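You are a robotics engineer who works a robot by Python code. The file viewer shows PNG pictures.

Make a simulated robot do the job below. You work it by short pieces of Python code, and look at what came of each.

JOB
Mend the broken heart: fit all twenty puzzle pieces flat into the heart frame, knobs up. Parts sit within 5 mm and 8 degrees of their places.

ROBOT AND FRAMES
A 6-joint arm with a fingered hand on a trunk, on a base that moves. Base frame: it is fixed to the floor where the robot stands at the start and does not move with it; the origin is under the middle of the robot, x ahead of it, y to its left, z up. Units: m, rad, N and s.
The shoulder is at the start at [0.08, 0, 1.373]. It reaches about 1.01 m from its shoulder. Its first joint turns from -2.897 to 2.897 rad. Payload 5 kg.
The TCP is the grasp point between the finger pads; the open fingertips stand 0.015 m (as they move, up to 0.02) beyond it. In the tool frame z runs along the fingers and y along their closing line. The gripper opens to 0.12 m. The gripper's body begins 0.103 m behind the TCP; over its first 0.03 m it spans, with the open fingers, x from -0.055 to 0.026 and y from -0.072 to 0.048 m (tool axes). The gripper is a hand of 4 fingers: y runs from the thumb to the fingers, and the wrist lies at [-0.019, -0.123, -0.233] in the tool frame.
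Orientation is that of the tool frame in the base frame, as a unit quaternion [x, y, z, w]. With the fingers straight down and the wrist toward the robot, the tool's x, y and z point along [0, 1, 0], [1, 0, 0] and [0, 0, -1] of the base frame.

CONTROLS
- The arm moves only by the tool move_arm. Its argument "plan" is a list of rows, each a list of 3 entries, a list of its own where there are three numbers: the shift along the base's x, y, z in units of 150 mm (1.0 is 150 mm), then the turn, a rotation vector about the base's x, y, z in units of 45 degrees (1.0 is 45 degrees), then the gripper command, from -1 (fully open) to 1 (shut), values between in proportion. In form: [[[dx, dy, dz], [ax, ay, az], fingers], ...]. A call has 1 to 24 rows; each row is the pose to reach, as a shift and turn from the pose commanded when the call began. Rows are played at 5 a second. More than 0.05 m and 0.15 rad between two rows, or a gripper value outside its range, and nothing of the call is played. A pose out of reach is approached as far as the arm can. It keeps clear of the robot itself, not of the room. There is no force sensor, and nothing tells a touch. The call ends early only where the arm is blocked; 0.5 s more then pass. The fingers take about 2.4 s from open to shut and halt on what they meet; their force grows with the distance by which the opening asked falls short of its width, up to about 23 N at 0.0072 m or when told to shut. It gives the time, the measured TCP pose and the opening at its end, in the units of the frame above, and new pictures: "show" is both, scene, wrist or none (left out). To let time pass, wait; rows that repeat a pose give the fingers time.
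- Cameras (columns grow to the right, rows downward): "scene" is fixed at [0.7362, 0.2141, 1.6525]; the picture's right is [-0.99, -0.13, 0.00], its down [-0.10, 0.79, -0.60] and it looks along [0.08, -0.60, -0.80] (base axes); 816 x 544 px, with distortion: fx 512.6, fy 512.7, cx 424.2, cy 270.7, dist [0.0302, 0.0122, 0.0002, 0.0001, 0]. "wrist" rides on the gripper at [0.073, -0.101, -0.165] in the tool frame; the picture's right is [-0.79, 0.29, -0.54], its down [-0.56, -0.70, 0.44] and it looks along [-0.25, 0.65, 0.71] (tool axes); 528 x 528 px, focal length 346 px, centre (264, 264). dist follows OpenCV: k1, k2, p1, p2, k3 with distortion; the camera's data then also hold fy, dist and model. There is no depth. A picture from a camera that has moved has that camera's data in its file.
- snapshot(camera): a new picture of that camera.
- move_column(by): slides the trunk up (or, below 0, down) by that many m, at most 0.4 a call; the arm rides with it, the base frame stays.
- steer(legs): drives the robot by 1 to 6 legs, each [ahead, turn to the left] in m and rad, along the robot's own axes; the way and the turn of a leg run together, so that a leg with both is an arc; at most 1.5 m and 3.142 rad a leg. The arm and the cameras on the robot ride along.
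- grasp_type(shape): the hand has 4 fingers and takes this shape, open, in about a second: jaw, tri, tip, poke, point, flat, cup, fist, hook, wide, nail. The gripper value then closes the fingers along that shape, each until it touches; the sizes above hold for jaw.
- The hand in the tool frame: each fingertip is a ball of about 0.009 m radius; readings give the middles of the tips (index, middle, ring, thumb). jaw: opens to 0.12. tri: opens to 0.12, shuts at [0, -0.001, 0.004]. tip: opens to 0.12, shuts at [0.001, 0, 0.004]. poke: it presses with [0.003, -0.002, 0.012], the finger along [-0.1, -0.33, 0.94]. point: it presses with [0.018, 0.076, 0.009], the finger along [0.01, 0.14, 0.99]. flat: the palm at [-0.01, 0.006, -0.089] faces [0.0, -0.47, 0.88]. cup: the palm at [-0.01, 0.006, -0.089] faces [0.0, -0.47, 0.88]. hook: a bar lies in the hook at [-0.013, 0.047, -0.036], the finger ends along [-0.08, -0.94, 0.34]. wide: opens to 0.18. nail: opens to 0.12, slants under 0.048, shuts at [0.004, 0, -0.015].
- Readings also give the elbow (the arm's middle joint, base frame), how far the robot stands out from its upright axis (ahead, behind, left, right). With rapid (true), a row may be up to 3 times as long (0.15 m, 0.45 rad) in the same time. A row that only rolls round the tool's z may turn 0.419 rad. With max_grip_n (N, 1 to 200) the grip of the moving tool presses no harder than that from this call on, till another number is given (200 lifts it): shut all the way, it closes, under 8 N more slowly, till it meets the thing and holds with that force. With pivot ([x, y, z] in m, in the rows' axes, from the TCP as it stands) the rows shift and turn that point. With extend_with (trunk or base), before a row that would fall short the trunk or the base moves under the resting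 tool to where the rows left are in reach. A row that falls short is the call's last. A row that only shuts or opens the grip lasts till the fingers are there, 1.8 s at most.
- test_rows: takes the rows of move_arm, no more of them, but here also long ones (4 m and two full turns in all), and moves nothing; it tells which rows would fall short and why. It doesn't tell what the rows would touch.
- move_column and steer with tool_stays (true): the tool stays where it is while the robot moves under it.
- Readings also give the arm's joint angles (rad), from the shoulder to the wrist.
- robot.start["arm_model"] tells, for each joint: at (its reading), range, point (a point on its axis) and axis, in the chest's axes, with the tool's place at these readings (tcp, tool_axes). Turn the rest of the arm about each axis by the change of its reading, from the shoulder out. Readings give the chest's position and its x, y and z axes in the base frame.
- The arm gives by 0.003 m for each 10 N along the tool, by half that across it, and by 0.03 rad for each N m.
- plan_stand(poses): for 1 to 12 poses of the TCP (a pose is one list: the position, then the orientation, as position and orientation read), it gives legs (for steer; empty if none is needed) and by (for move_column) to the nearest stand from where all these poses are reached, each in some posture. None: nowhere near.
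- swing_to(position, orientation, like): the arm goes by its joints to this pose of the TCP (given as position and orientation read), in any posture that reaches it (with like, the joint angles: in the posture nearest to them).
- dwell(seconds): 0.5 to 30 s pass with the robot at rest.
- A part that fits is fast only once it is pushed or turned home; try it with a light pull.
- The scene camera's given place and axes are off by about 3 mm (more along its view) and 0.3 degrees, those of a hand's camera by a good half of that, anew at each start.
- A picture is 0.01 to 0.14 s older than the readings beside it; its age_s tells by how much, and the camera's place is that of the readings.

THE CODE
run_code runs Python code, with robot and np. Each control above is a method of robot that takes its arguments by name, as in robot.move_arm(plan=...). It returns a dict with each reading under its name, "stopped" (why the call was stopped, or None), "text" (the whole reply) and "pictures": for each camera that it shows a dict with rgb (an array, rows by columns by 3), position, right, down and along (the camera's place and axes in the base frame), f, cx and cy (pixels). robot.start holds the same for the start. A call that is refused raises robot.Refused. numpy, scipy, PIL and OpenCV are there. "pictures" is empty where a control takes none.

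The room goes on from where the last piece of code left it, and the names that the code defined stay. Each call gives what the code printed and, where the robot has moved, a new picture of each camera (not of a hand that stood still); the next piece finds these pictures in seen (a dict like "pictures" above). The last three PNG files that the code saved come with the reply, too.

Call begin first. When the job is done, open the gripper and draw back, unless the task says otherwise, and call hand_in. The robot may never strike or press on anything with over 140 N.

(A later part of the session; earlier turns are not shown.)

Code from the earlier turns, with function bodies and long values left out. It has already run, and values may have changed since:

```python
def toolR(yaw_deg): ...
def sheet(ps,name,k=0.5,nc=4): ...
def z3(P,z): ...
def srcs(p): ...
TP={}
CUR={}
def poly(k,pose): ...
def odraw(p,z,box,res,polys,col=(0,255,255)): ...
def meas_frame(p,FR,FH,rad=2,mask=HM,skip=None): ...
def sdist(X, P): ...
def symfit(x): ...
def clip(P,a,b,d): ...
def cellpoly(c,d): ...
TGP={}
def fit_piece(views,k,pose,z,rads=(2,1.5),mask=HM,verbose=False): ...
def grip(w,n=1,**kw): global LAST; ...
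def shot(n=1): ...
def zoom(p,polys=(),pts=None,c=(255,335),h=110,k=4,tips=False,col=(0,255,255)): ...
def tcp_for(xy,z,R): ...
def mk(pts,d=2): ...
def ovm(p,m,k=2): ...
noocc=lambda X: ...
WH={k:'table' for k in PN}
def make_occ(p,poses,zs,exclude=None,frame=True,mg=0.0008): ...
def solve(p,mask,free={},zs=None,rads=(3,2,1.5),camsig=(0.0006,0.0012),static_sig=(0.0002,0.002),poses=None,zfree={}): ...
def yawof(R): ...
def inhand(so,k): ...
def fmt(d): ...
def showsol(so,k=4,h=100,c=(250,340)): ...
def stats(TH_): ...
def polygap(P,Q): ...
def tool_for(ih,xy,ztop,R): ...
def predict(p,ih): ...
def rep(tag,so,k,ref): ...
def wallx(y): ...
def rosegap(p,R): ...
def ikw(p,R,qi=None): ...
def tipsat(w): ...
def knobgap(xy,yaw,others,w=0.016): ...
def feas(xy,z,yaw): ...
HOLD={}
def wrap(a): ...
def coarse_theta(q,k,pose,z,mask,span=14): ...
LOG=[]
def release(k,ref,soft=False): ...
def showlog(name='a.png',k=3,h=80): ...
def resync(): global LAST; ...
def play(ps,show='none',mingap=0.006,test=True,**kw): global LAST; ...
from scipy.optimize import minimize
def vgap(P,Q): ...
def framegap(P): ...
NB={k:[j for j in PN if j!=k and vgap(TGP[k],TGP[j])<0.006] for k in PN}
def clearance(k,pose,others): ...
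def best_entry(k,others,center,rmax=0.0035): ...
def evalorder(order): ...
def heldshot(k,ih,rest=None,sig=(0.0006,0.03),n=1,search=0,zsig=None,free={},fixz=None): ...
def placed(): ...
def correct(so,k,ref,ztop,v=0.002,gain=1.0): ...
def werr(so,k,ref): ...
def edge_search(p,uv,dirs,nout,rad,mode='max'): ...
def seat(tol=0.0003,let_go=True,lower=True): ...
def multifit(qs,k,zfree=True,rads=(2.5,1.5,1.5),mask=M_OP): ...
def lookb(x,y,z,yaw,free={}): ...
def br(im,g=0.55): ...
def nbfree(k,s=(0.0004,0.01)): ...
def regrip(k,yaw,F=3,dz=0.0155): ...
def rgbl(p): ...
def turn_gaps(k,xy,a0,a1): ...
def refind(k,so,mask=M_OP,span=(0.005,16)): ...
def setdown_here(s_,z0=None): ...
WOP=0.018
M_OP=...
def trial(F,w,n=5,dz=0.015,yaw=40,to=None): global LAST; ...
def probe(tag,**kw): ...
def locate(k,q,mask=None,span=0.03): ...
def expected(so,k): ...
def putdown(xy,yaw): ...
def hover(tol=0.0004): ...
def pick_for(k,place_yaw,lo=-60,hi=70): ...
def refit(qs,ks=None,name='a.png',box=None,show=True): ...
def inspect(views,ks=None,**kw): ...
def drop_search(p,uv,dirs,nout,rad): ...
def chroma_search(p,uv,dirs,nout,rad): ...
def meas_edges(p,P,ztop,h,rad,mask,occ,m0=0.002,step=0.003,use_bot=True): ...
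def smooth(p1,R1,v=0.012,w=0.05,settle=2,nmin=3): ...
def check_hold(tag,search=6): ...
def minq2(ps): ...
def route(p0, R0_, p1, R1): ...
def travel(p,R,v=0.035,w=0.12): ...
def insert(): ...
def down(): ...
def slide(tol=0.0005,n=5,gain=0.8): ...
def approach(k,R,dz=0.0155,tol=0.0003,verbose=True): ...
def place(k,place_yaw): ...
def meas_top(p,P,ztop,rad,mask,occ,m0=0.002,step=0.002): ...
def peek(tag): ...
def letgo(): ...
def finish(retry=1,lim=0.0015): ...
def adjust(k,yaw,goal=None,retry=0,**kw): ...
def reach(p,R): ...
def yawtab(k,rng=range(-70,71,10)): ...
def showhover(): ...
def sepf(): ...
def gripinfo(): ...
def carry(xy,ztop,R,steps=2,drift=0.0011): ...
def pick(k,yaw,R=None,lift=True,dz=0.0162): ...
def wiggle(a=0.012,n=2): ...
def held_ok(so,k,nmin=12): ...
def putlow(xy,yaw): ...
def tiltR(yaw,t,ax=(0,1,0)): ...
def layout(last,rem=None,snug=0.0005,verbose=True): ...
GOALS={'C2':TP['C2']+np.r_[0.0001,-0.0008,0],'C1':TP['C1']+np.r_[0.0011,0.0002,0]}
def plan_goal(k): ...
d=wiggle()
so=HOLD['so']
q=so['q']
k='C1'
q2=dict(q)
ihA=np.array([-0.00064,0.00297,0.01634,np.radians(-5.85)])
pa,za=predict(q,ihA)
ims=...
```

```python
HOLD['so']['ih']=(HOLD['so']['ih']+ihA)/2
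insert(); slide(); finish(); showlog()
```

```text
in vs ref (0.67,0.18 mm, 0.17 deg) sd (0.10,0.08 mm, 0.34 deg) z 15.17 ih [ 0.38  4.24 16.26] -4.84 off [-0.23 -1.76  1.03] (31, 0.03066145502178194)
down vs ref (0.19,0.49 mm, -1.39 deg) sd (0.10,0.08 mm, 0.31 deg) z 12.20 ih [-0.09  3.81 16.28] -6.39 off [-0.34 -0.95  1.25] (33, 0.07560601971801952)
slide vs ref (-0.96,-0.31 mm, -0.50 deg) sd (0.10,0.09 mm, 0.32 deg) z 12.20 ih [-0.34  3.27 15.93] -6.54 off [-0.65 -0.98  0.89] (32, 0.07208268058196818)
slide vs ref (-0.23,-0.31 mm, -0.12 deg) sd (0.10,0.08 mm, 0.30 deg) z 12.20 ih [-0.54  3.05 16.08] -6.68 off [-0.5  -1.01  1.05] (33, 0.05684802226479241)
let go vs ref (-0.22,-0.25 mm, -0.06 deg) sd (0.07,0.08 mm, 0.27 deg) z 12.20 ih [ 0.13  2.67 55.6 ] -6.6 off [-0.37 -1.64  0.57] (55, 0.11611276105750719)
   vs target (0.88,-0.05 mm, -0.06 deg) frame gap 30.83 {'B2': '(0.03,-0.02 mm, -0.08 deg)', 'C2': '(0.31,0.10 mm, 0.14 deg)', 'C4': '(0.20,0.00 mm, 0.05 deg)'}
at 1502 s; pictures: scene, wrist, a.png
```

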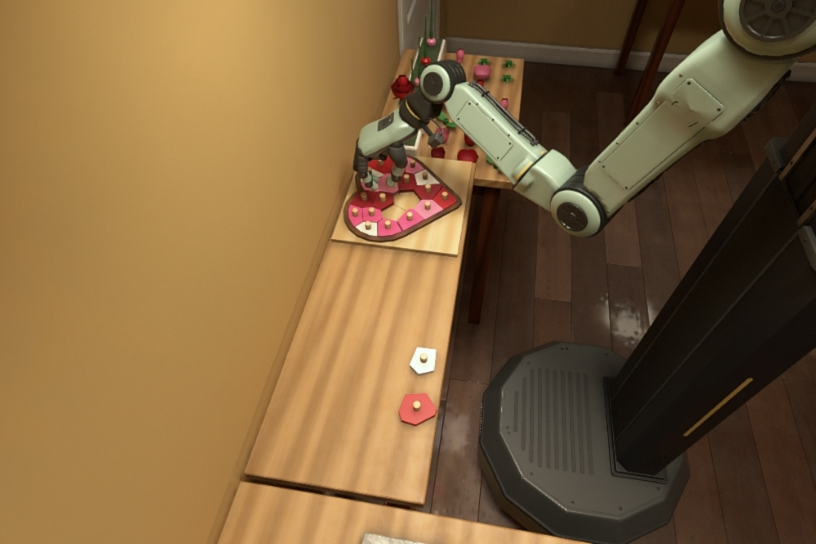

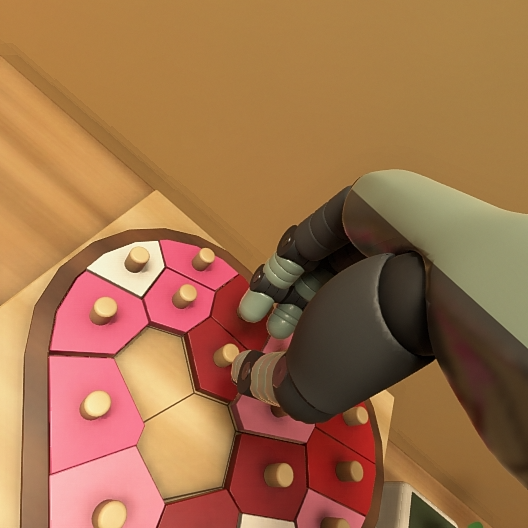

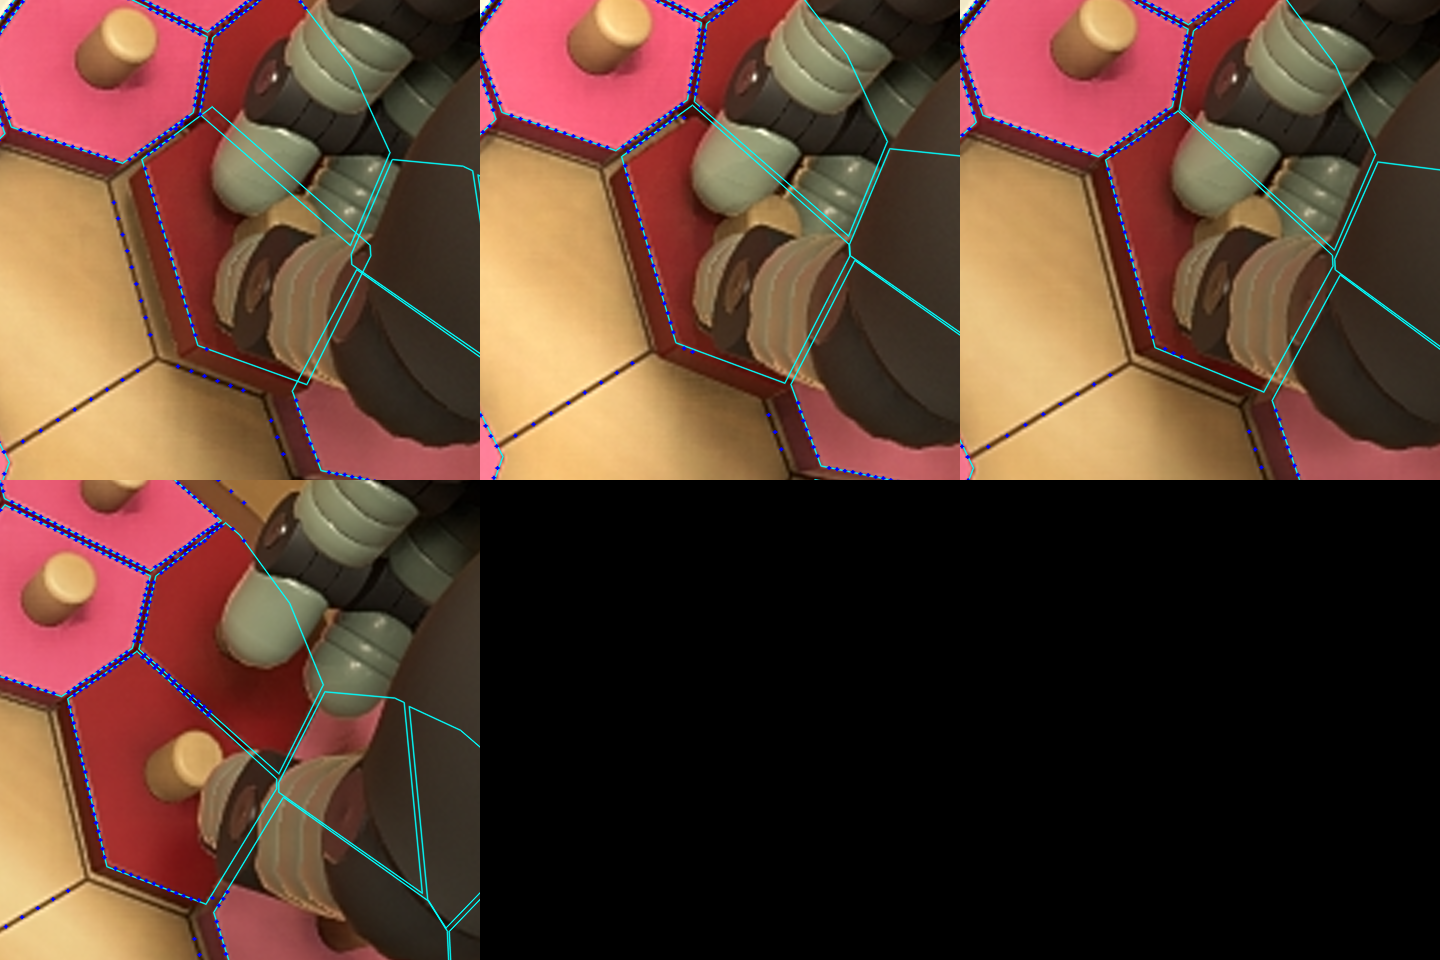

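```python
RING=['A4','B3','B0','D4','B1','B2','C1','C2']
qs=inspect([(0.90,-0.62,0.885,-20),(0.91,-0.60,0.885,40),(0.895,-0.62,0.885,10),(0.90,-0.58,0.885,10)],RING,box=(0.82,0.97,-0.68,-0.52))
def endings():
    for last,first in (('D1','D2'),('D2','D1')):
        L=layout(last); pl=[poly(j,CUR[j]) for j in NB[first] if WH[j]=='board']
        print('   first',first,'entry clearance %.2f'%(best_entry(first,pl,L[first])[0]*1e3))
endings()
```

```text
A4 cell 14 vs target (-0.81,-0.52 mm, 0.41 deg) moved (0.10,-0.01 mm, -0.05 deg) n 215 med 0.09 dz 0.02 frame 31.12
B3 cell 12 vs target (-0.51,-0.25 mm, 1.55 deg) moved (0.14,-0.37 mm, -0.22 deg) n 284 med 0.20 dz -0.52 frame -0.13
B0 cell 10 vs target (-1.79,-0.49 mm, 0.47 deg) moved (-0.03,-0.03 mm, 0.01 deg) n 337 med 0.14 dz -0.04 frame -0.47
D4 cell 8 vs target (-2.09,-0.81 mm, 0.32 deg) moved (-0.02,-0.03 mm, -0.04 deg) n 364 med 0.15 dz -0.48 frame -0.41
B1 cell 6 vs target (-0.79,-0.03 mm, -0.34 deg) moved (0.08,-0.01 mm, 0.14 deg) n 332 med 0.10 dz -0.26 frame 0.05
B2 cell 4 vs target (0.12,0.28 mm, 0.20 deg) moved (0.03,0.00 mm, 0.08 deg) n 254 med 0.07 dz -0.32 frame 23.49
C1 cell 5 vs target (0.88,0.10 mm, -0.27 deg) moved (0.00,0.15 mm, -0.22 deg) n 192 med 0.09 dz -0.87 frame 30.92
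C2 cell 17 vs target (0.34,-1.46 mm, -0.24 deg) moved (0.18,0.09 mm, 0.12 deg) n 95 med 0.10 dz 0.09 frame 33.98
last D1 {'A4': 1.16, 'B0': 3.01, 'B3': 1.47, 'C1': 1.6, 'C2': 1.91, 'D2': 1.71, 'D4': 1.16} {'D2': [0.36, 0.37, 0.17], 'D1': [0.34, -0.28, 0.41]}
   first D2 entry clearance 1.57
last D2 {'B1': 1.55, 'B2': 1.76, 'C1': 1.71, 'D4': 2.36, 'D1': 1.55} {'D2': [-0.33, -0.48, -0.27], 'D1': [-0.27, -1.11, 0.41]}
   first D1 entry clearance 1.12
at 1510 s; pictures: scene, wrist, a.png
```

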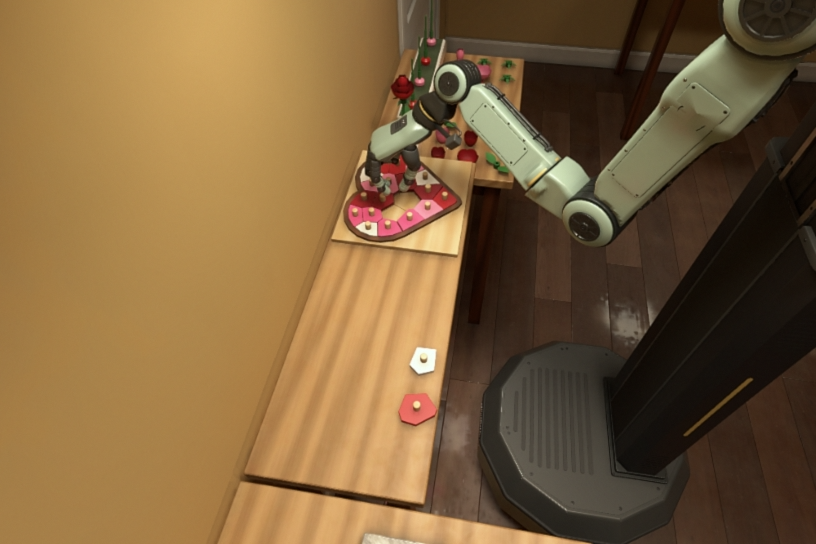

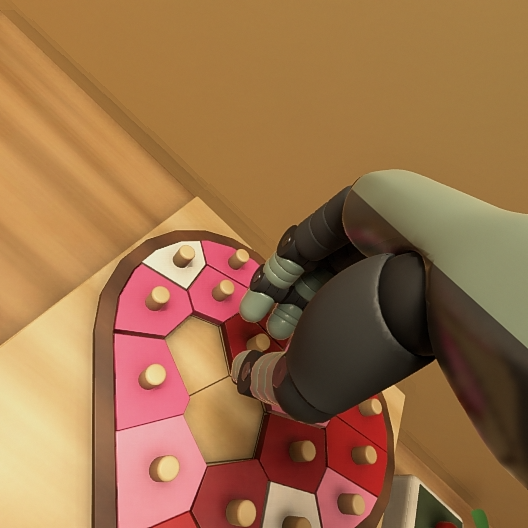

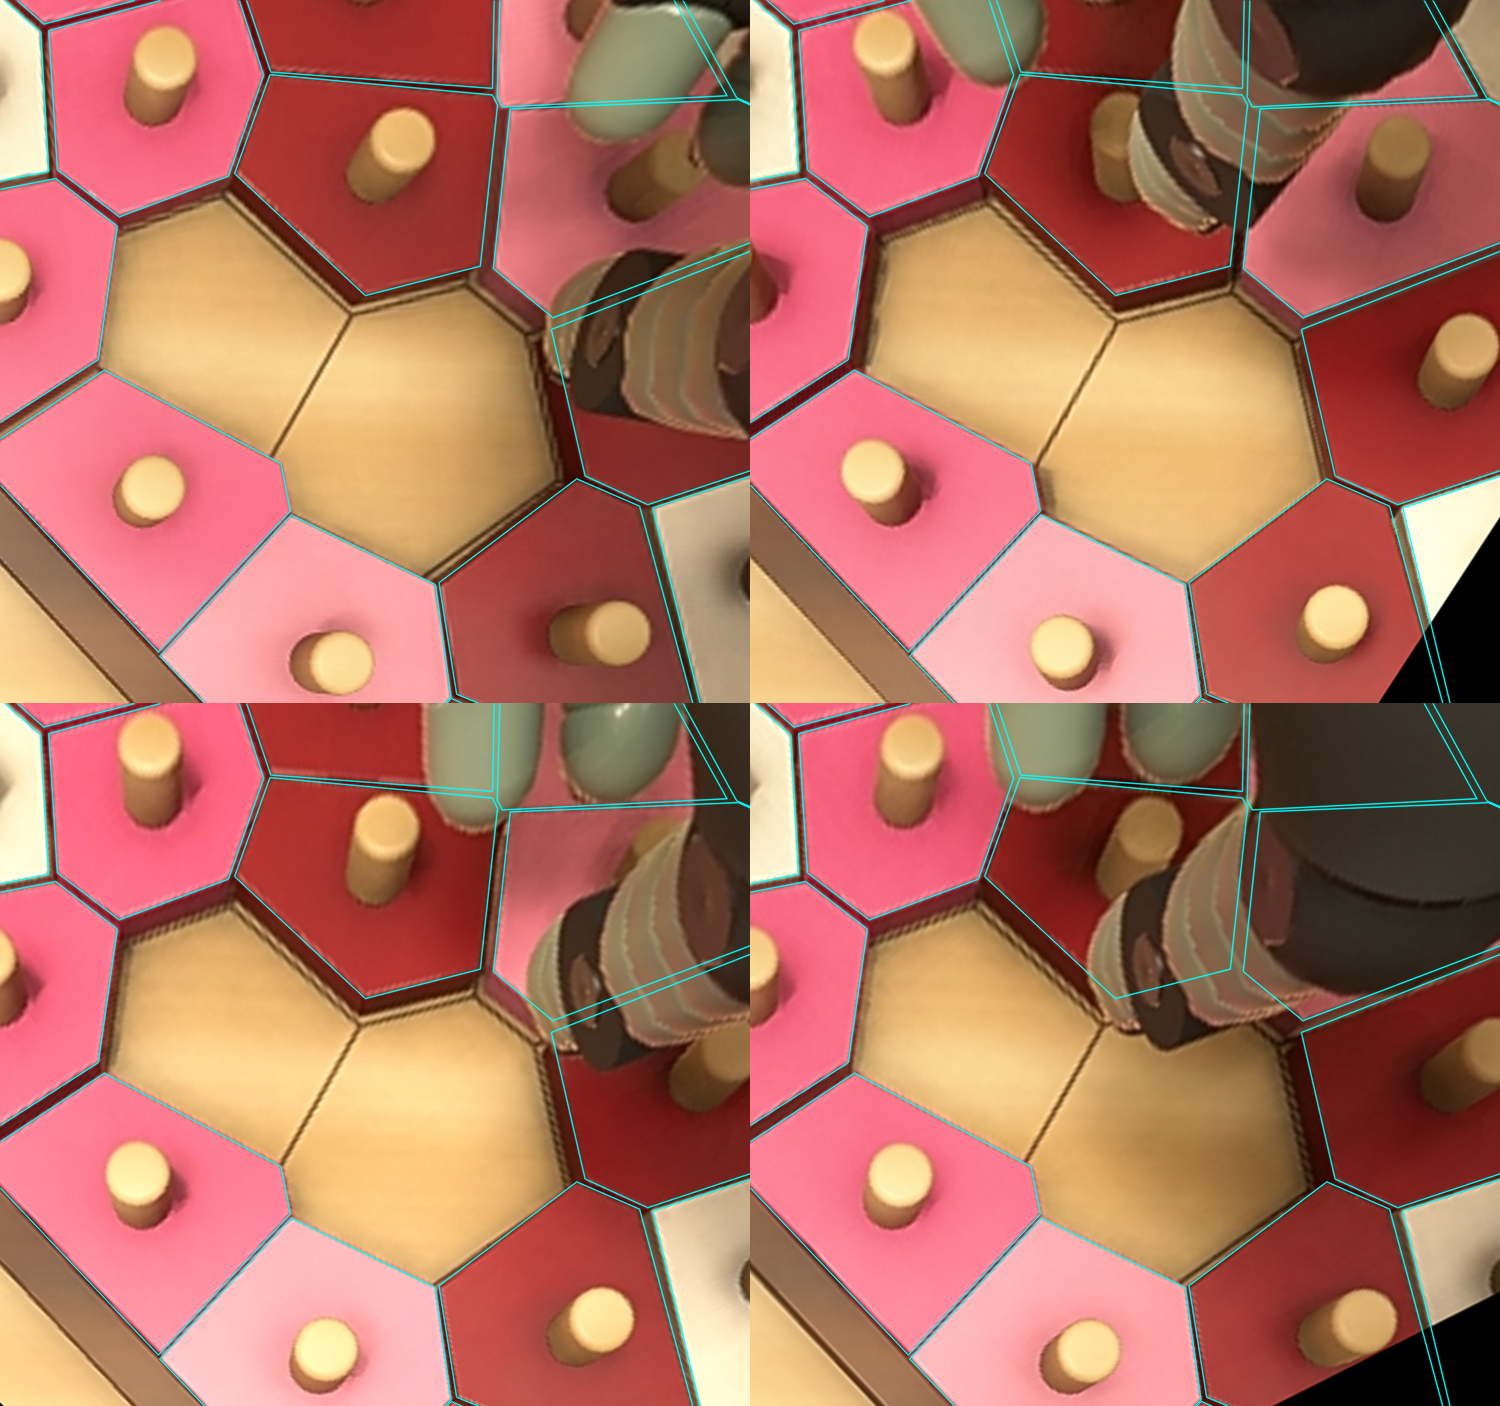

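```python
g=TP['D4']+np.r_[-0.0008,0.0003,0]; P=poly('D4',g)
print('D4 goal gaps',round(framegap(P)*1e3,2),{j:round(vgap(P,poly(j,CUR[j]) if WH[j]=='board' else TGP[j])*1e3,2) for j in NB['D4']})
print([ (yw,round(knobgap(CUR['D4'][:2],yw,[CUR[j][:2] for j in placed() if j!='D4'],WOP)*1e3,1)) for yw in range(-40,61,10)])
adjust('D4',5,goal=g); showlog()
for j in ['B0','B1']: CUR[j]=LOG[-1]['poses'][j]
endings()
```

```text
D4 goal gaps -0.17 {'B0': np.float64(2.3), 'B1': np.float64(0.97), 'D1': np.float64(1.65), 'D2': np.float64(2.05)}
[(-40, 24.0), (-30, 21.3), (-20, 18.9), (-10, 17.4), (0, 16.8), (10, 17.2), (20, 16.4), (30, 13.5), (40, 11.7), (50, 11.2), (60, 12.2)]
D4 closed vs ref (-0.06,0.24 mm, 0.13 deg) sd (0.11,0.10 mm, 0.18 deg) z 12.20 ih [ 0.24  2.79 16.45] -4.41 off [-0.54 -1.74  0.71] (42, 0.037405215213541336)
    before [-0.08  3.01 16.36] w 5.3 sep 23.8 tips [[12.2, 11.2, 4.0], [-11.5, 11.3, 4.1], [-0.5, -12.5, 3.0]]
slide vs ref (0.03,-0.27 mm, -0.54 deg) sd (0.11,0.09 mm, 0.18 deg) z 12.20 ih [ 0.06  2.37 16.26] -4.87 off [-0.05 -1.75  0.53] (44, 0.04406445483413944)
slide vs ref (0.06,0.41 mm, 0.33 deg) sd (0.11,0.09 mm, 0.18 deg) z 12.20 ih [-0.04  2.36 16.26] -4.5 off [ 0.   -1.19  0.52] (44, 0.02496944784332862)
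let go vs ref (-0.08,0.37 mm, 0.06 deg) sd (0.10,0.09 mm, 0.19 deg) z 12.20 ih [-0.43  2.69 56.64] -4.75 off [-0.57 -0.78  0.91] (62, 0.05512511542275647)
   vs target (-0.88,0.67 mm, 0.06 deg) frame gap -0.52 {'B0': '(0.07,0.15 mm, -0.32 deg)', 'B1': '(-0.19,0.25 mm, -0.20 deg)'}
last D1 {'A4': 1.75, 'B0': 2.49, 'B3': 1.6, 'C1': 1.7, 'C2': 2.44, 'D2': 1.67, 'D4': 1.78} {'D2': [0.77, 0.44, 0.39], 'D1': [0.11, 0.27, 0.41]}
   first D2 entry clearance 1.48
last D2 {'B1': 1.61, 'B2': 1.81, 'C1': 1.78, 'D4': 2.04, 'D1': 1.61} {'D2': [-0.38, -0.4, -0.19], 'D1': [-0.27, -1.11, 0.41]}
   first D1 entry clearance 1.61
at 1525 s; pictures: scene, wrist, a.png
```

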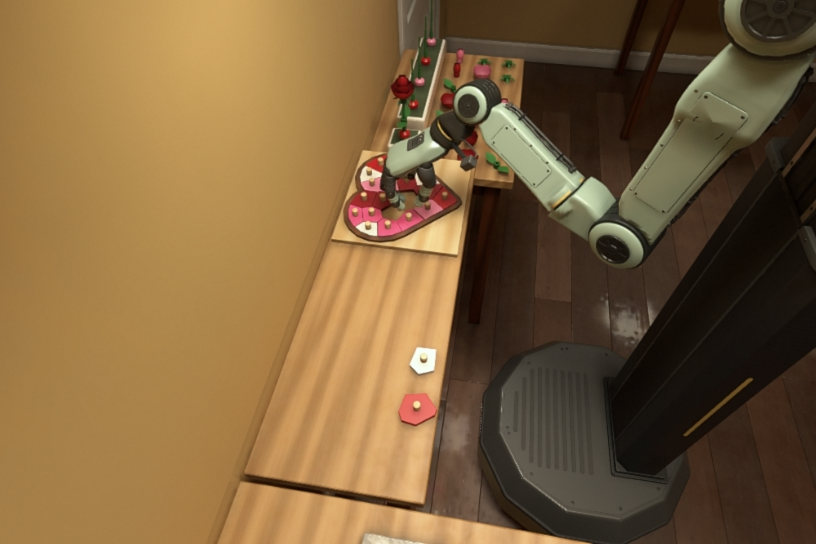

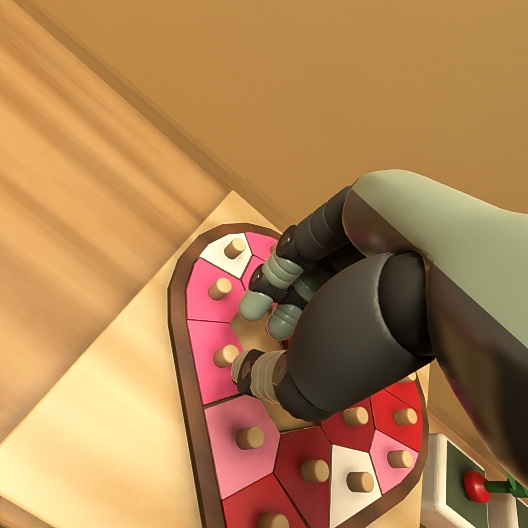

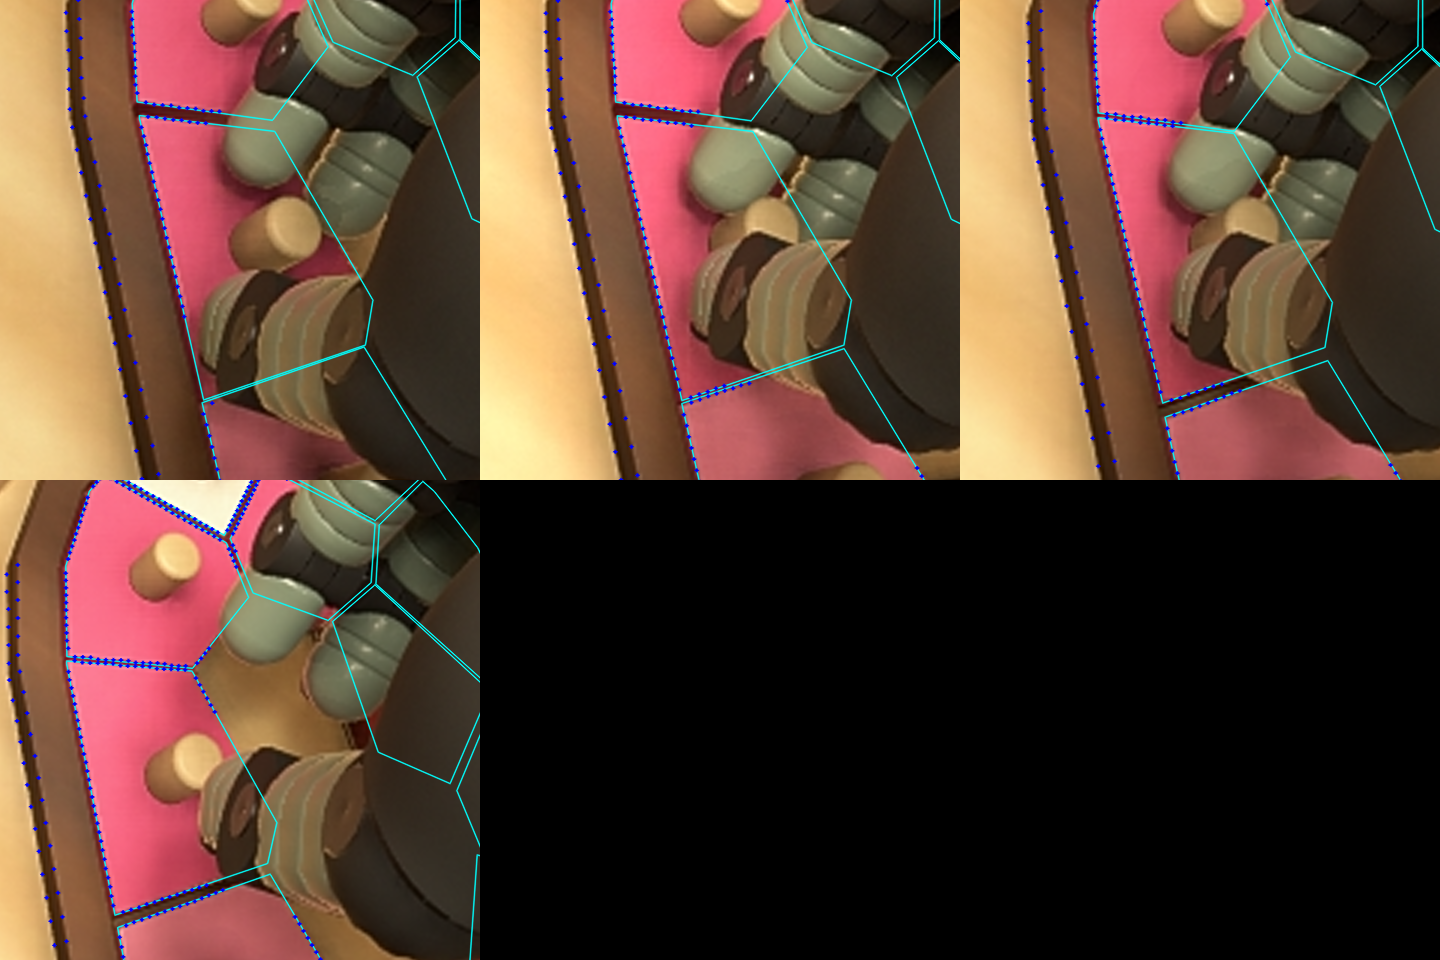

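```python
def best_entry(k,others,center,rmax=0.0035):
    def f(d):
        P=poly(k,center+np.r_[d*1e-3,0]); v=np.array([vgap(P,Q) for Q in others]+[framegap(P)])*1e3
        return np.log(np.exp(-v*6).sum())/6+0.01*(d@d)
    d=minimize(f,[0.01,0.01],method='Nelder-Mead',options=dict(xatol=0.02,fatol=1e-3,initial_simplex=[[0,0],[0.6,0],[0,0.6]])).x*1e-3
    return clearance(k,center+np.r_[d,0],others),d
GOALS['D1']=TP['D1']+np.r_[-0.0003,-0.0012,np.radians(0.4)]
plan_goal('D1'); yawtab('D1',range(-30,11,10))
travel([0.85,-0.17,0.885],toolR(40)); q=shot(2); so=solve(q,M_OP,{'D1':(0.001,0.02),'D2':(0.001,0.02)})
for j in ['D1','D2']: print(j,fmt(so['poses'][j]-CUR[j]),so['info'].get(j))
pick_for('D1',-3,-68,72); d=wiggle(); print('drift %.2f'%(d*1e3),'place yaw',-np.degrees(HOLD['ih'][3])); assert d<0.0008
hover(); showhover()
```

```text
D1 goal (-0.30,-1.20 mm, 0.40 deg) {'A4': 0.41, 'B0': 2.77, 'B3': 0.4, 'C1': 2.47, 'C2': 1.82, 'D4': 3.14} entry [0.4 1.5] clearance 1.64
D1 theta 65.2 (place yaw: knob gap, wall gap | pick yaw: wall gap, q2)
   -30:  16.3  121.2 |    35:  218.2 -0.16
   -20:  16.3  117.6 |    45:  217.2 -0.14
   -10:  17.6  113.4 |    55:  217.7 -0.11
     0:  20.0  110.6 |    65:  218.3 -0.07
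    10:  17.6  109.5 |    75:  219.5 -0.03
D1 (0.07,-0.26 mm, -0.28 deg) (62, 0.10534739534313095)
D2 (-0.11,-0.06 mm, 0.01 deg) (42, 0.03795305171045736)
D1 pick yaw 62
D1 closed vs ref (0.58,-1.06 mm, -5.44 deg) sd (0.23,0.26 mm, 0.31 deg) z -0.00 ih [-0.67  2.53 15.66] -2.17 off [ 0.07 -1.67  0.75] (41, 0.043970573159864135)
    before [ 0.3   3.15 15.66] w 6.5 sep 22.9 tips [[11.0, 10.2, 4.6], [-11.5, 10.9, 3.7], [-0.3, -12.3, 3.0]]
D1 lifted vs ref (0.41,-1.25 mm, -4.87 deg) sd (0.23,0.26 mm, 0.31 deg) z 4.34 ih [-0.66  2.36 15.44] -1.57 off [-0.02 -1.71 -0.13] (41, 0.05743205804144974)
   wiggle z 5 ih [-0.63  2.25] -1.63 41 w 0.0064 [ 10.2  10.9 -12.3]
   wiggle z 6 ih [-0.56  2.05] -2.06 41 w 0.0062 [  9.3  10.9 -12.3]
drift 0.33 place yaw 2.0595496252309173
D1 goal (-0.30,-1.20 mm, 0.40 deg) {'A4': 0.41, 'B0': 2.77, 'B3': 0.4, 'C1': 2.47, 'C2': 1.82, 'D4': 3.14} entry [0.4 1.5] clearance 1.64
place yaw 2.1 knob gap 19.1 wall gap 109.2
   lift z 26 ih [-0.56  1.88] -2.32 40 w 0.0062 [  9.3  10.9 -12.3]
   lift z 48 ih [-0.52  1.97] -2.03 41 w 0.0062 [  9.3  10.9 -12.3]
   over z 39 ih [-0.82  1.72] -2.78 35 w 0.0056 [ 10.4  10.1 -12.3]
over vs ref (-0.18,-1.16 mm, -1.56 deg) sd (0.13,0.12 mm, 0.47 deg) z 39.13 ih [-0.82  1.72 14.96] -2.78 off [-0.03 -1.92  0.85] (35, 0.09633919894394202)
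hover vs ref (-0.01,0.49 mm, 0.12 deg) sd (0.11,0.11 mm, 0.38 deg) z 23.06 ih [-0.73  1.81 14.99] -2.77 off [-0.1  -1.54  1.24] (39, 0.08025501229902247)
hover vs ref (-0.02,0.52 mm, 0.12 deg) sd (0.11,0.11 mm, 0.38 deg) z 22.98 ih [-0.73  1.84 15.02] -2.76 off [-0.14 -1.18  1.56] (39, 0.08335825110582315)
hover vs ref (0.13,-0.59 mm, 0.02 deg) sd (0.11,0.11 mm, 0.38 deg) z 21.80 ih [-0.76  1.8  15.04] -2.86 off [ 0.02 -1.9   0.67] (39, 0.07201821972147547)
hover vs ref (0.05,0.38 mm, 0.26 deg) sd (0.10,0.11 mm, 0.36 deg) z 22.61 ih [-0.74  1.86 15.05] -2.63 off [-0.03 -1.36  0.59] (39, 0.07655719136759331)
at 1559 s; pictures: scene, wrist, b.png
```

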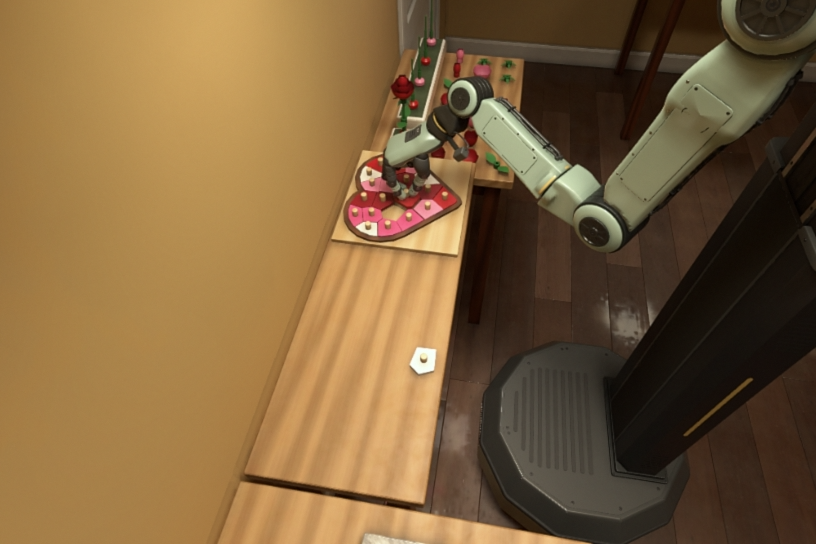

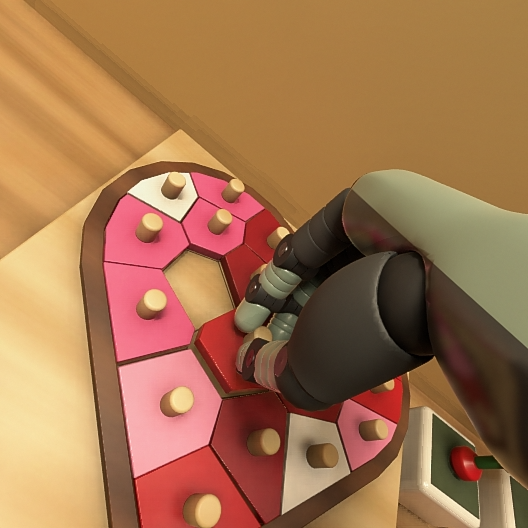

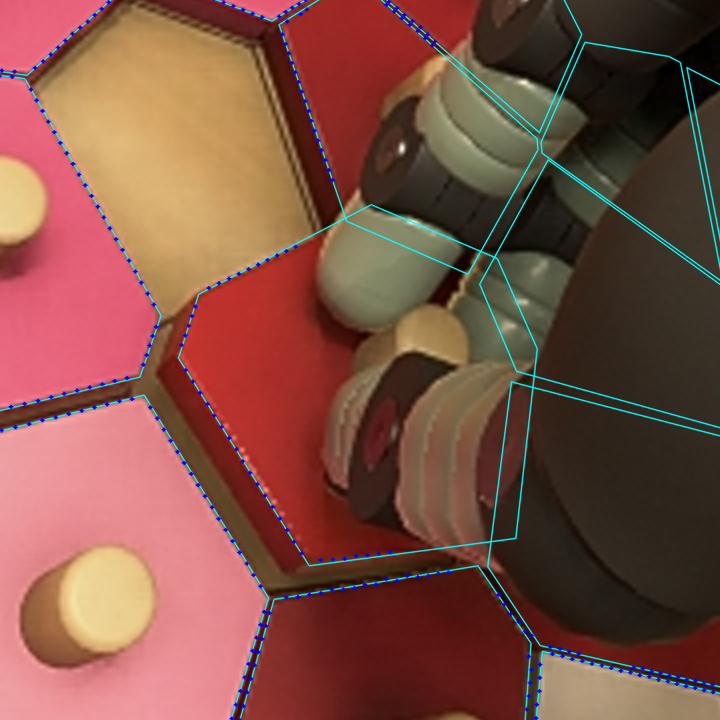

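```python
insert(); slide(); finish(); showlog()
```

```text
in vs ref (-0.06,0.01 mm, 1.68 deg) sd (0.10,0.10 mm, 0.36 deg) z 15.63 ih [-0.89  1.92 15.11] -1.16 off [-0.21 -1.59  1.08] (34, 0.05230684295996508)
down vs ref (0.77,0.08 mm, 0.01 deg) sd (0.10,0.09 mm, 0.32 deg) z 12.20 ih [-0.59  2.88 15.6 ] -2.83 off [-0.33 -1.86  1.77] (37, 0.03754710726857832)
slide vs ref (-0.66,0.36 mm, -0.17 deg) sd (0.10,0.09 mm, 0.33 deg) z 12.20 ih [-0.92  2.5  15.69] -3.04 off [-0.67 -1.24  1.68] (40, 0.04277968988097684)
slide vs ref (-0.65,0.14 mm, -0.31 deg) sd (0.10,0.09 mm, 0.34 deg) z 12.20 ih [-0.93  2.45 15.73] -3.17 off [-1.15 -1.15  1.72] (40, 0.06694279019792791)
slide vs ref (0.65,0.92 mm, -0.62 deg) sd (0.09,0.09 mm, 0.31 deg) z 12.20 ih [-0.19  2.78 15.64] -3.47 off [-0.66 -1.    1.62] (40, 0.05743876381155539)
slide vs ref (0.55,-0.84 mm, -0.36 deg) sd (0.10,0.09 mm, 0.33 deg) z 12.20 ih [-0.83  2.46 15.68] -3.74 off [ 0.04 -1.36  1.66] (40, 0.05182217561810511)
slide vs ref (-0.20,-0.72 mm, 0.28 deg) sd (0.10,0.10 mm, 0.34 deg) z 12.20 ih [-0.68  2.61 15.69] -3.6 off [-0.42 -2.09  1.67] (40, 0.06766203886516241)
let go vs ref (-0.15,-0.74 mm, 0.64 deg) sd (0.08,0.09 mm, 0.26 deg) z 12.20 ih [-1.02  1.9  54.5 ] -3.27 off [ 0.1  -1.71  0.49] (64, 0.10585580342070211)
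   vs target (-0.45,-1.94 mm, 1.04 deg) frame gap 43.68 {'A4': '(0.25,-0.13 mm, -0.19 deg)', 'B0': '(0.12,-0.17 mm, -0.01 deg)', 'B3': '(-0.29,-0.31 mm, -0.75 deg)', 'C1': '(-0.12,0.10 mm, 0.20 deg)', 'D4': '(0.22,0.02 mm, 0.04 deg)'}
at 1570 s; pictures: scene, wrist, a.png
```

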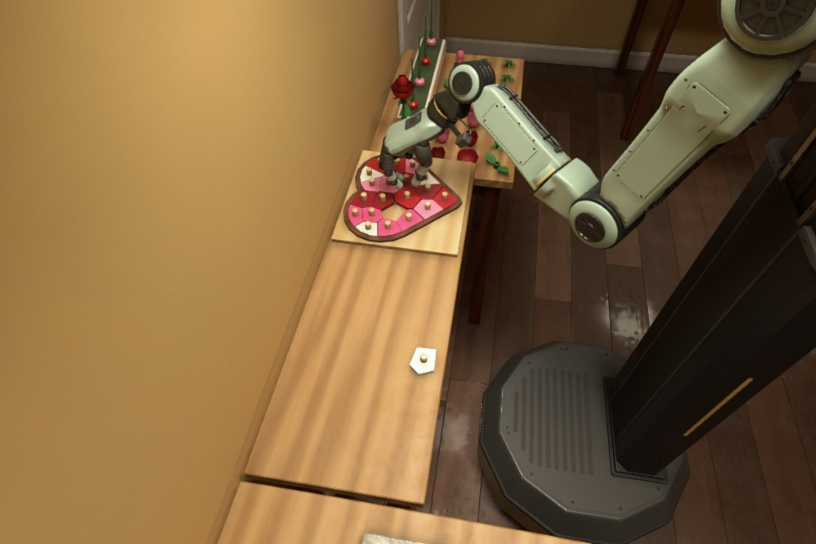

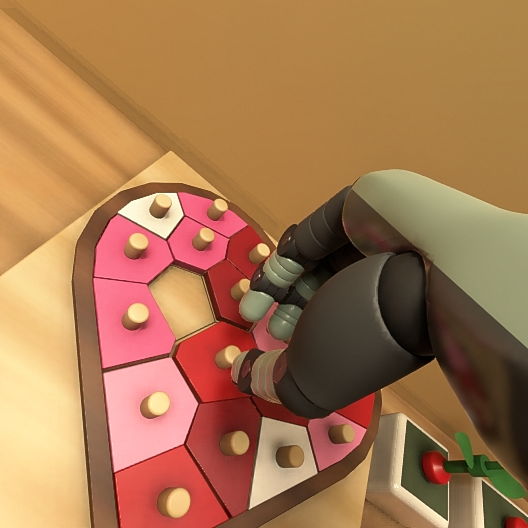

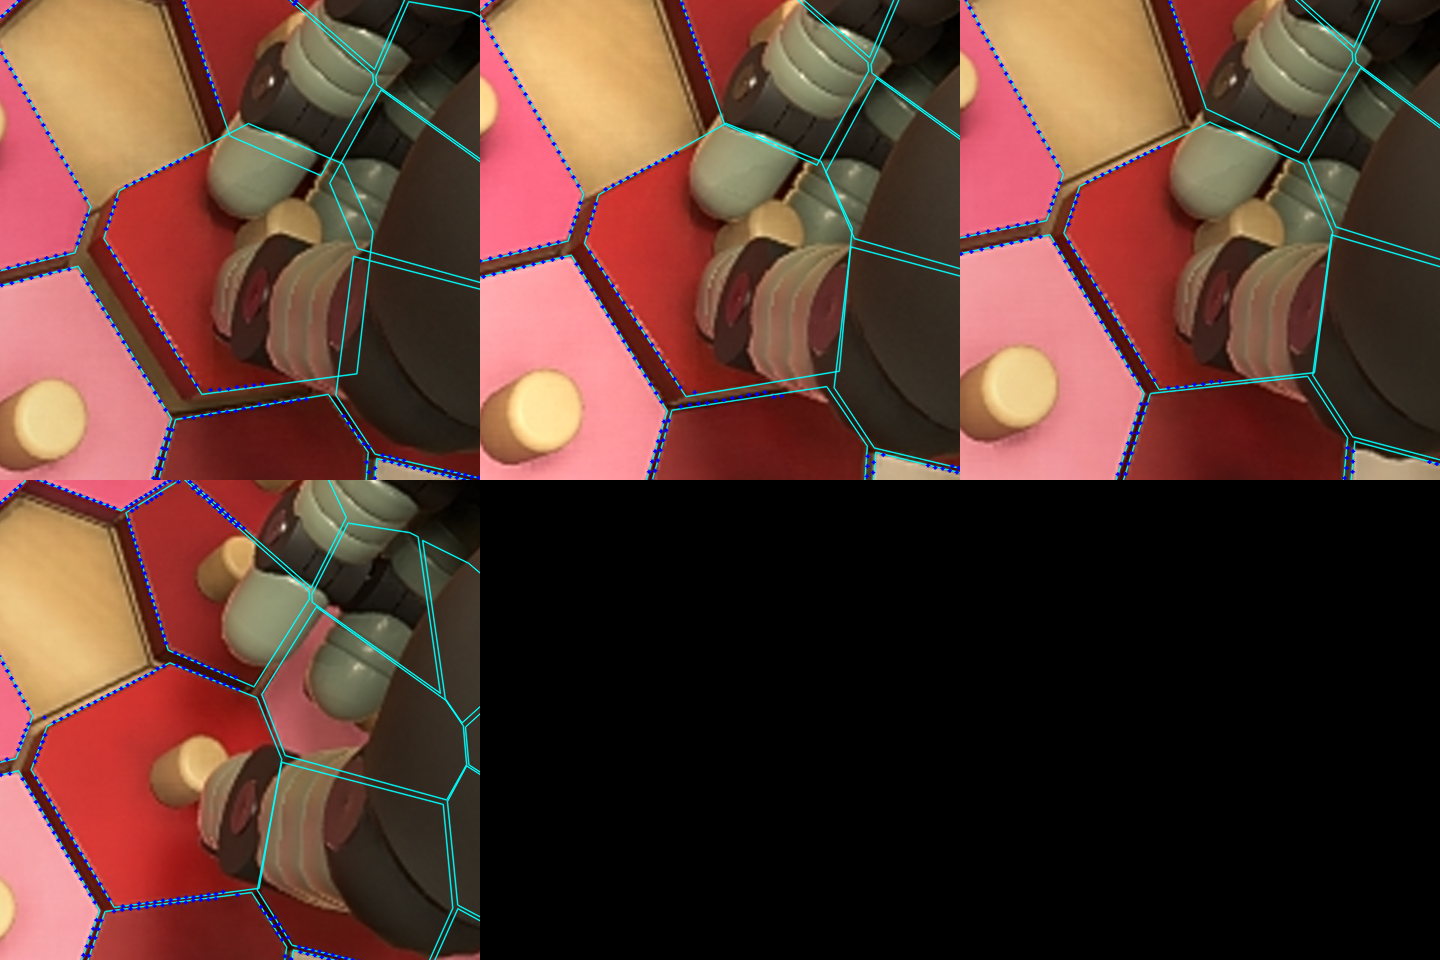

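```python
qs=inspect([(0.91,-0.60,0.885,35),(0.895,-0.61,0.885,5),(0.90,-0.58,0.885,20)],['D1','D4','B1','B2','C1','B3','A4','B0'],show=False)
GOALS['D2']=TP['D2'].copy(); plan_goal('D2'); yawtab('D2',range(0,41,10))
pick_for('D2',24,-68,72); d=wiggle(); print('drift %.2f'%(d*1e3),'place yaw',-np.degrees(HOLD['ih'][3])); assert d<0.0008
hover(); showhover()
```

```text
D1 cell 9 vs target (-0.40,-2.01 mm, 0.86 deg) moved (0.05,-0.07 mm, -0.18 deg) n 256 med 0.07 dz 0.20 frame 43.80
D4 cell 8 vs target (-0.67,0.62 mm, 0.14 deg) moved (0.21,-0.05 mm, 0.09 deg) n 274 med 0.17 dz -1.54 frame -0.39
B1 cell 6 vs target (-0.83,-0.03 mm, -0.43 deg) moved (0.15,-0.26 mm, 0.11 deg) n 250 med 0.11 dz -0.52 frame -0.00
B2 cell 4 vs target (0.02,0.33 mm, 0.04 deg) moved (-0.10,0.05 mm, -0.15 deg) n 176 med 0.07 dz -0.31 frame 23.51
C1 cell 5 vs target (0.86,0.01 mm, 0.03 deg) moved (-0.02,-0.09 mm, 0.30 deg) n 98 med 0.11 dz -0.84 frame 30.82
B3 cell 12 vs target (-0.90,-0.65 mm, 0.90 deg) moved (-0.39,-0.40 mm, -0.65 deg) n 183 med 0.12 dz -0.90 frame -0.61
A4 cell 14 vs target (-0.38,-1.72 mm, 0.68 deg) moved (0.43,-1.19 mm, 0.26 deg) n 180 med 0.16 dz -0.90 frame 30.65
B0 cell 10 vs target (-1.64,-0.55 mm, 0.14 deg) moved (0.09,-0.21 mm, -0.02 deg) n 283 med 0.09 dz -0.59 frame -0.17
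D2 goal (0.00,0.00 mm, 0.00 deg) {'B1': 0.92, 'B2': 1.32, 'C1': 1.81, 'D1': 2.93, 'D4': 2.03} entry [-0.7 -0.8] clearance 1.76
D2 theta 29.4 (place yaw: knob gap, wall gap | pick yaw: wall gap, q2)
     0:   7.8   88.0 |    29:  215.2 -0.26
    10:  10.7   86.9 |    39:  214.6 -0.24
    20:  13.5   87.5 |    49:  214.2 -0.20
    30:  14.5   89.7 |    59:  215.3 -0.15
    40:  12.9   88.8 |    69:  215.6 -0.10
D2 pick yaw 53
D2 closed vs ref (0.51,1.30 mm, -0.51 deg) sd (0.63,0.59 mm, 0.27 deg) z 0.00 ih [ 0.09  4.42 16.32] -23.9 off [-0.84 -1.21  0.79] (35, 0.07997098125486958)
    before [ 0.25  2.89 16.48] w 6.5 sep 22.4 tips [[10.6, 11.6, 4.2], [-11.8, 11.7, 4.2], [-0.4, -10.7, 2.9]]
D2 lifted vs ref (0.59,0.89 mm, -1.06 deg) sd (0.56,0.54 mm, 0.25 deg) z 4.76 ih [ 0.13  4.27 16.32] -24.44 off [-0.63 -1.52  0.55] (35, 0.029487179587766896)
   wiggle z 5 ih [0.14 4.26] -24.42 35 w 0.0066 [ 11.6  11.7 -10.7]
   wiggle z 6 ih [-0.02  4.12] -24.57 35 w 0.0059 [ 11.2  11.9 -11.4]
drift 0.20 place yaw 24.568364027783183
D2 goal (0.00,0.00 mm, 0.00 deg) {'B1': 0.92, 'B2': 1.32, 'C1': 1.81, 'D1': 2.93, 'D4': 2.03} entry [-0.7 -0.8] clearance 1.76
place yaw 24.6 knob gap 14.7 wall gap 89.8
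   lift z 26 ih [-0.1   4.36] -25.09 34 w 0.0063 [11.2 11.1 -9.6]
   lift z 47 ih [-0.15  4.41] -25.15 34 w 0.0063 [11.2 11.1 -9.6]
   over z 40 ih [-0.19  4.46] -24.97 32 w 0.0063 [11.2 11.1 -9.6]
over vs ref (0.37,-0.69 mm, -0.59 deg) sd (0.11,0.10 mm, 0.28 deg) z 39.53 ih [-0.19  4.46 16.57] -24.97 off [ 0.22 -1.76  1.22] (32, 0.03396839472796548)
hover vs ref (0.20,0.04 mm, -0.05 deg) sd (0.10,0.10 mm, 0.27 deg) z 21.92 ih [-0.19  4.65 16.58] -24.94 off [ 0.29 -1.83  0.46] (32, 0.03214736043684634)
at 1601 s; pictures: scene, wrist, b.png
```

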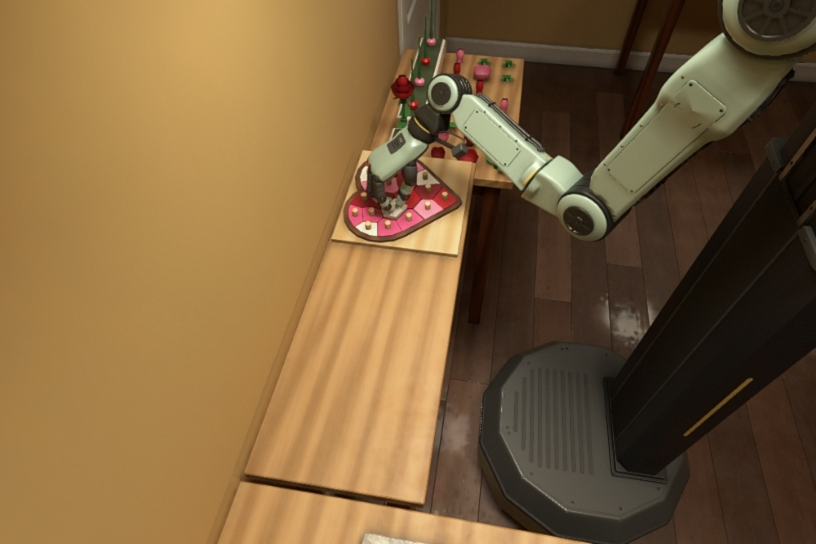

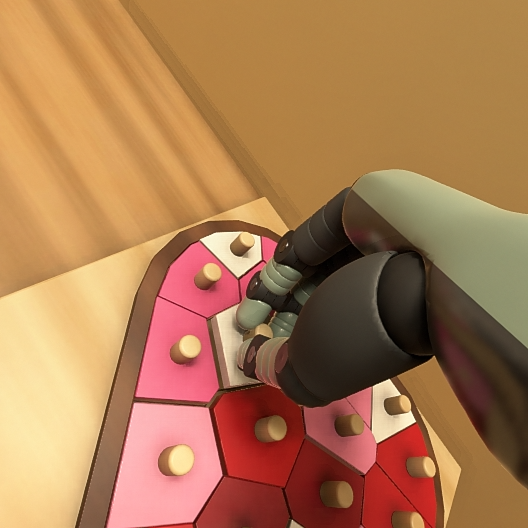

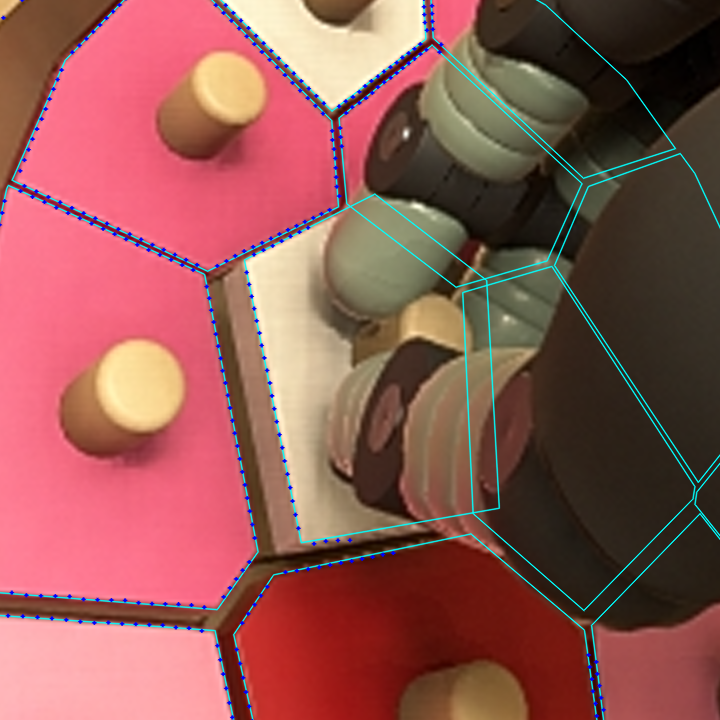

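```python
HOLD['goal']=HOLD['entry'].copy()
insert(); slide(tol=0.001,n=2); finish(retry=0); showlog()
```

```text
in vs ref (-0.03,-0.54 mm, 0.72 deg) sd (0.11,0.11 mm, 0.27 deg) z 15.94 ih [-0.49  4.23 16.62] -24.18 off [ 0.31 -1.97  1.23] (32, 0.040857995762275306)
down vs ref (0.01,0.20 mm, 0.54 deg) sd (0.11,0.10 mm, 0.26 deg) z 12.20 ih [-0.54  4.19 16.45] -24.36 off [ 0.37 -1.15  1.26] (32, 0.03650271829162333)
let go vs ref (-1.43,0.25 mm, 0.24 deg) sd (0.09,0.08 mm, 0.25 deg) z 12.20 ih [-0.04  3.44 55.29] -24.64 off [-0.35 -1.29  0.1 ] (57, 0.06148572005498093)
   vs target (-2.12,-0.56 mm, 0.24 deg) frame gap 33.63 {'B1': '(0.07,0.03 mm, 0.01 deg)', 'B2': '(0.11,0.05 mm, 0.11 deg)', 'D1': '(0.06,0.01 mm, 0.14 deg)', 'D4': '(0.12,-0.05 mm, 0.05 deg)'}
at 1608 s; pictures: scene, wrist, a.png
```

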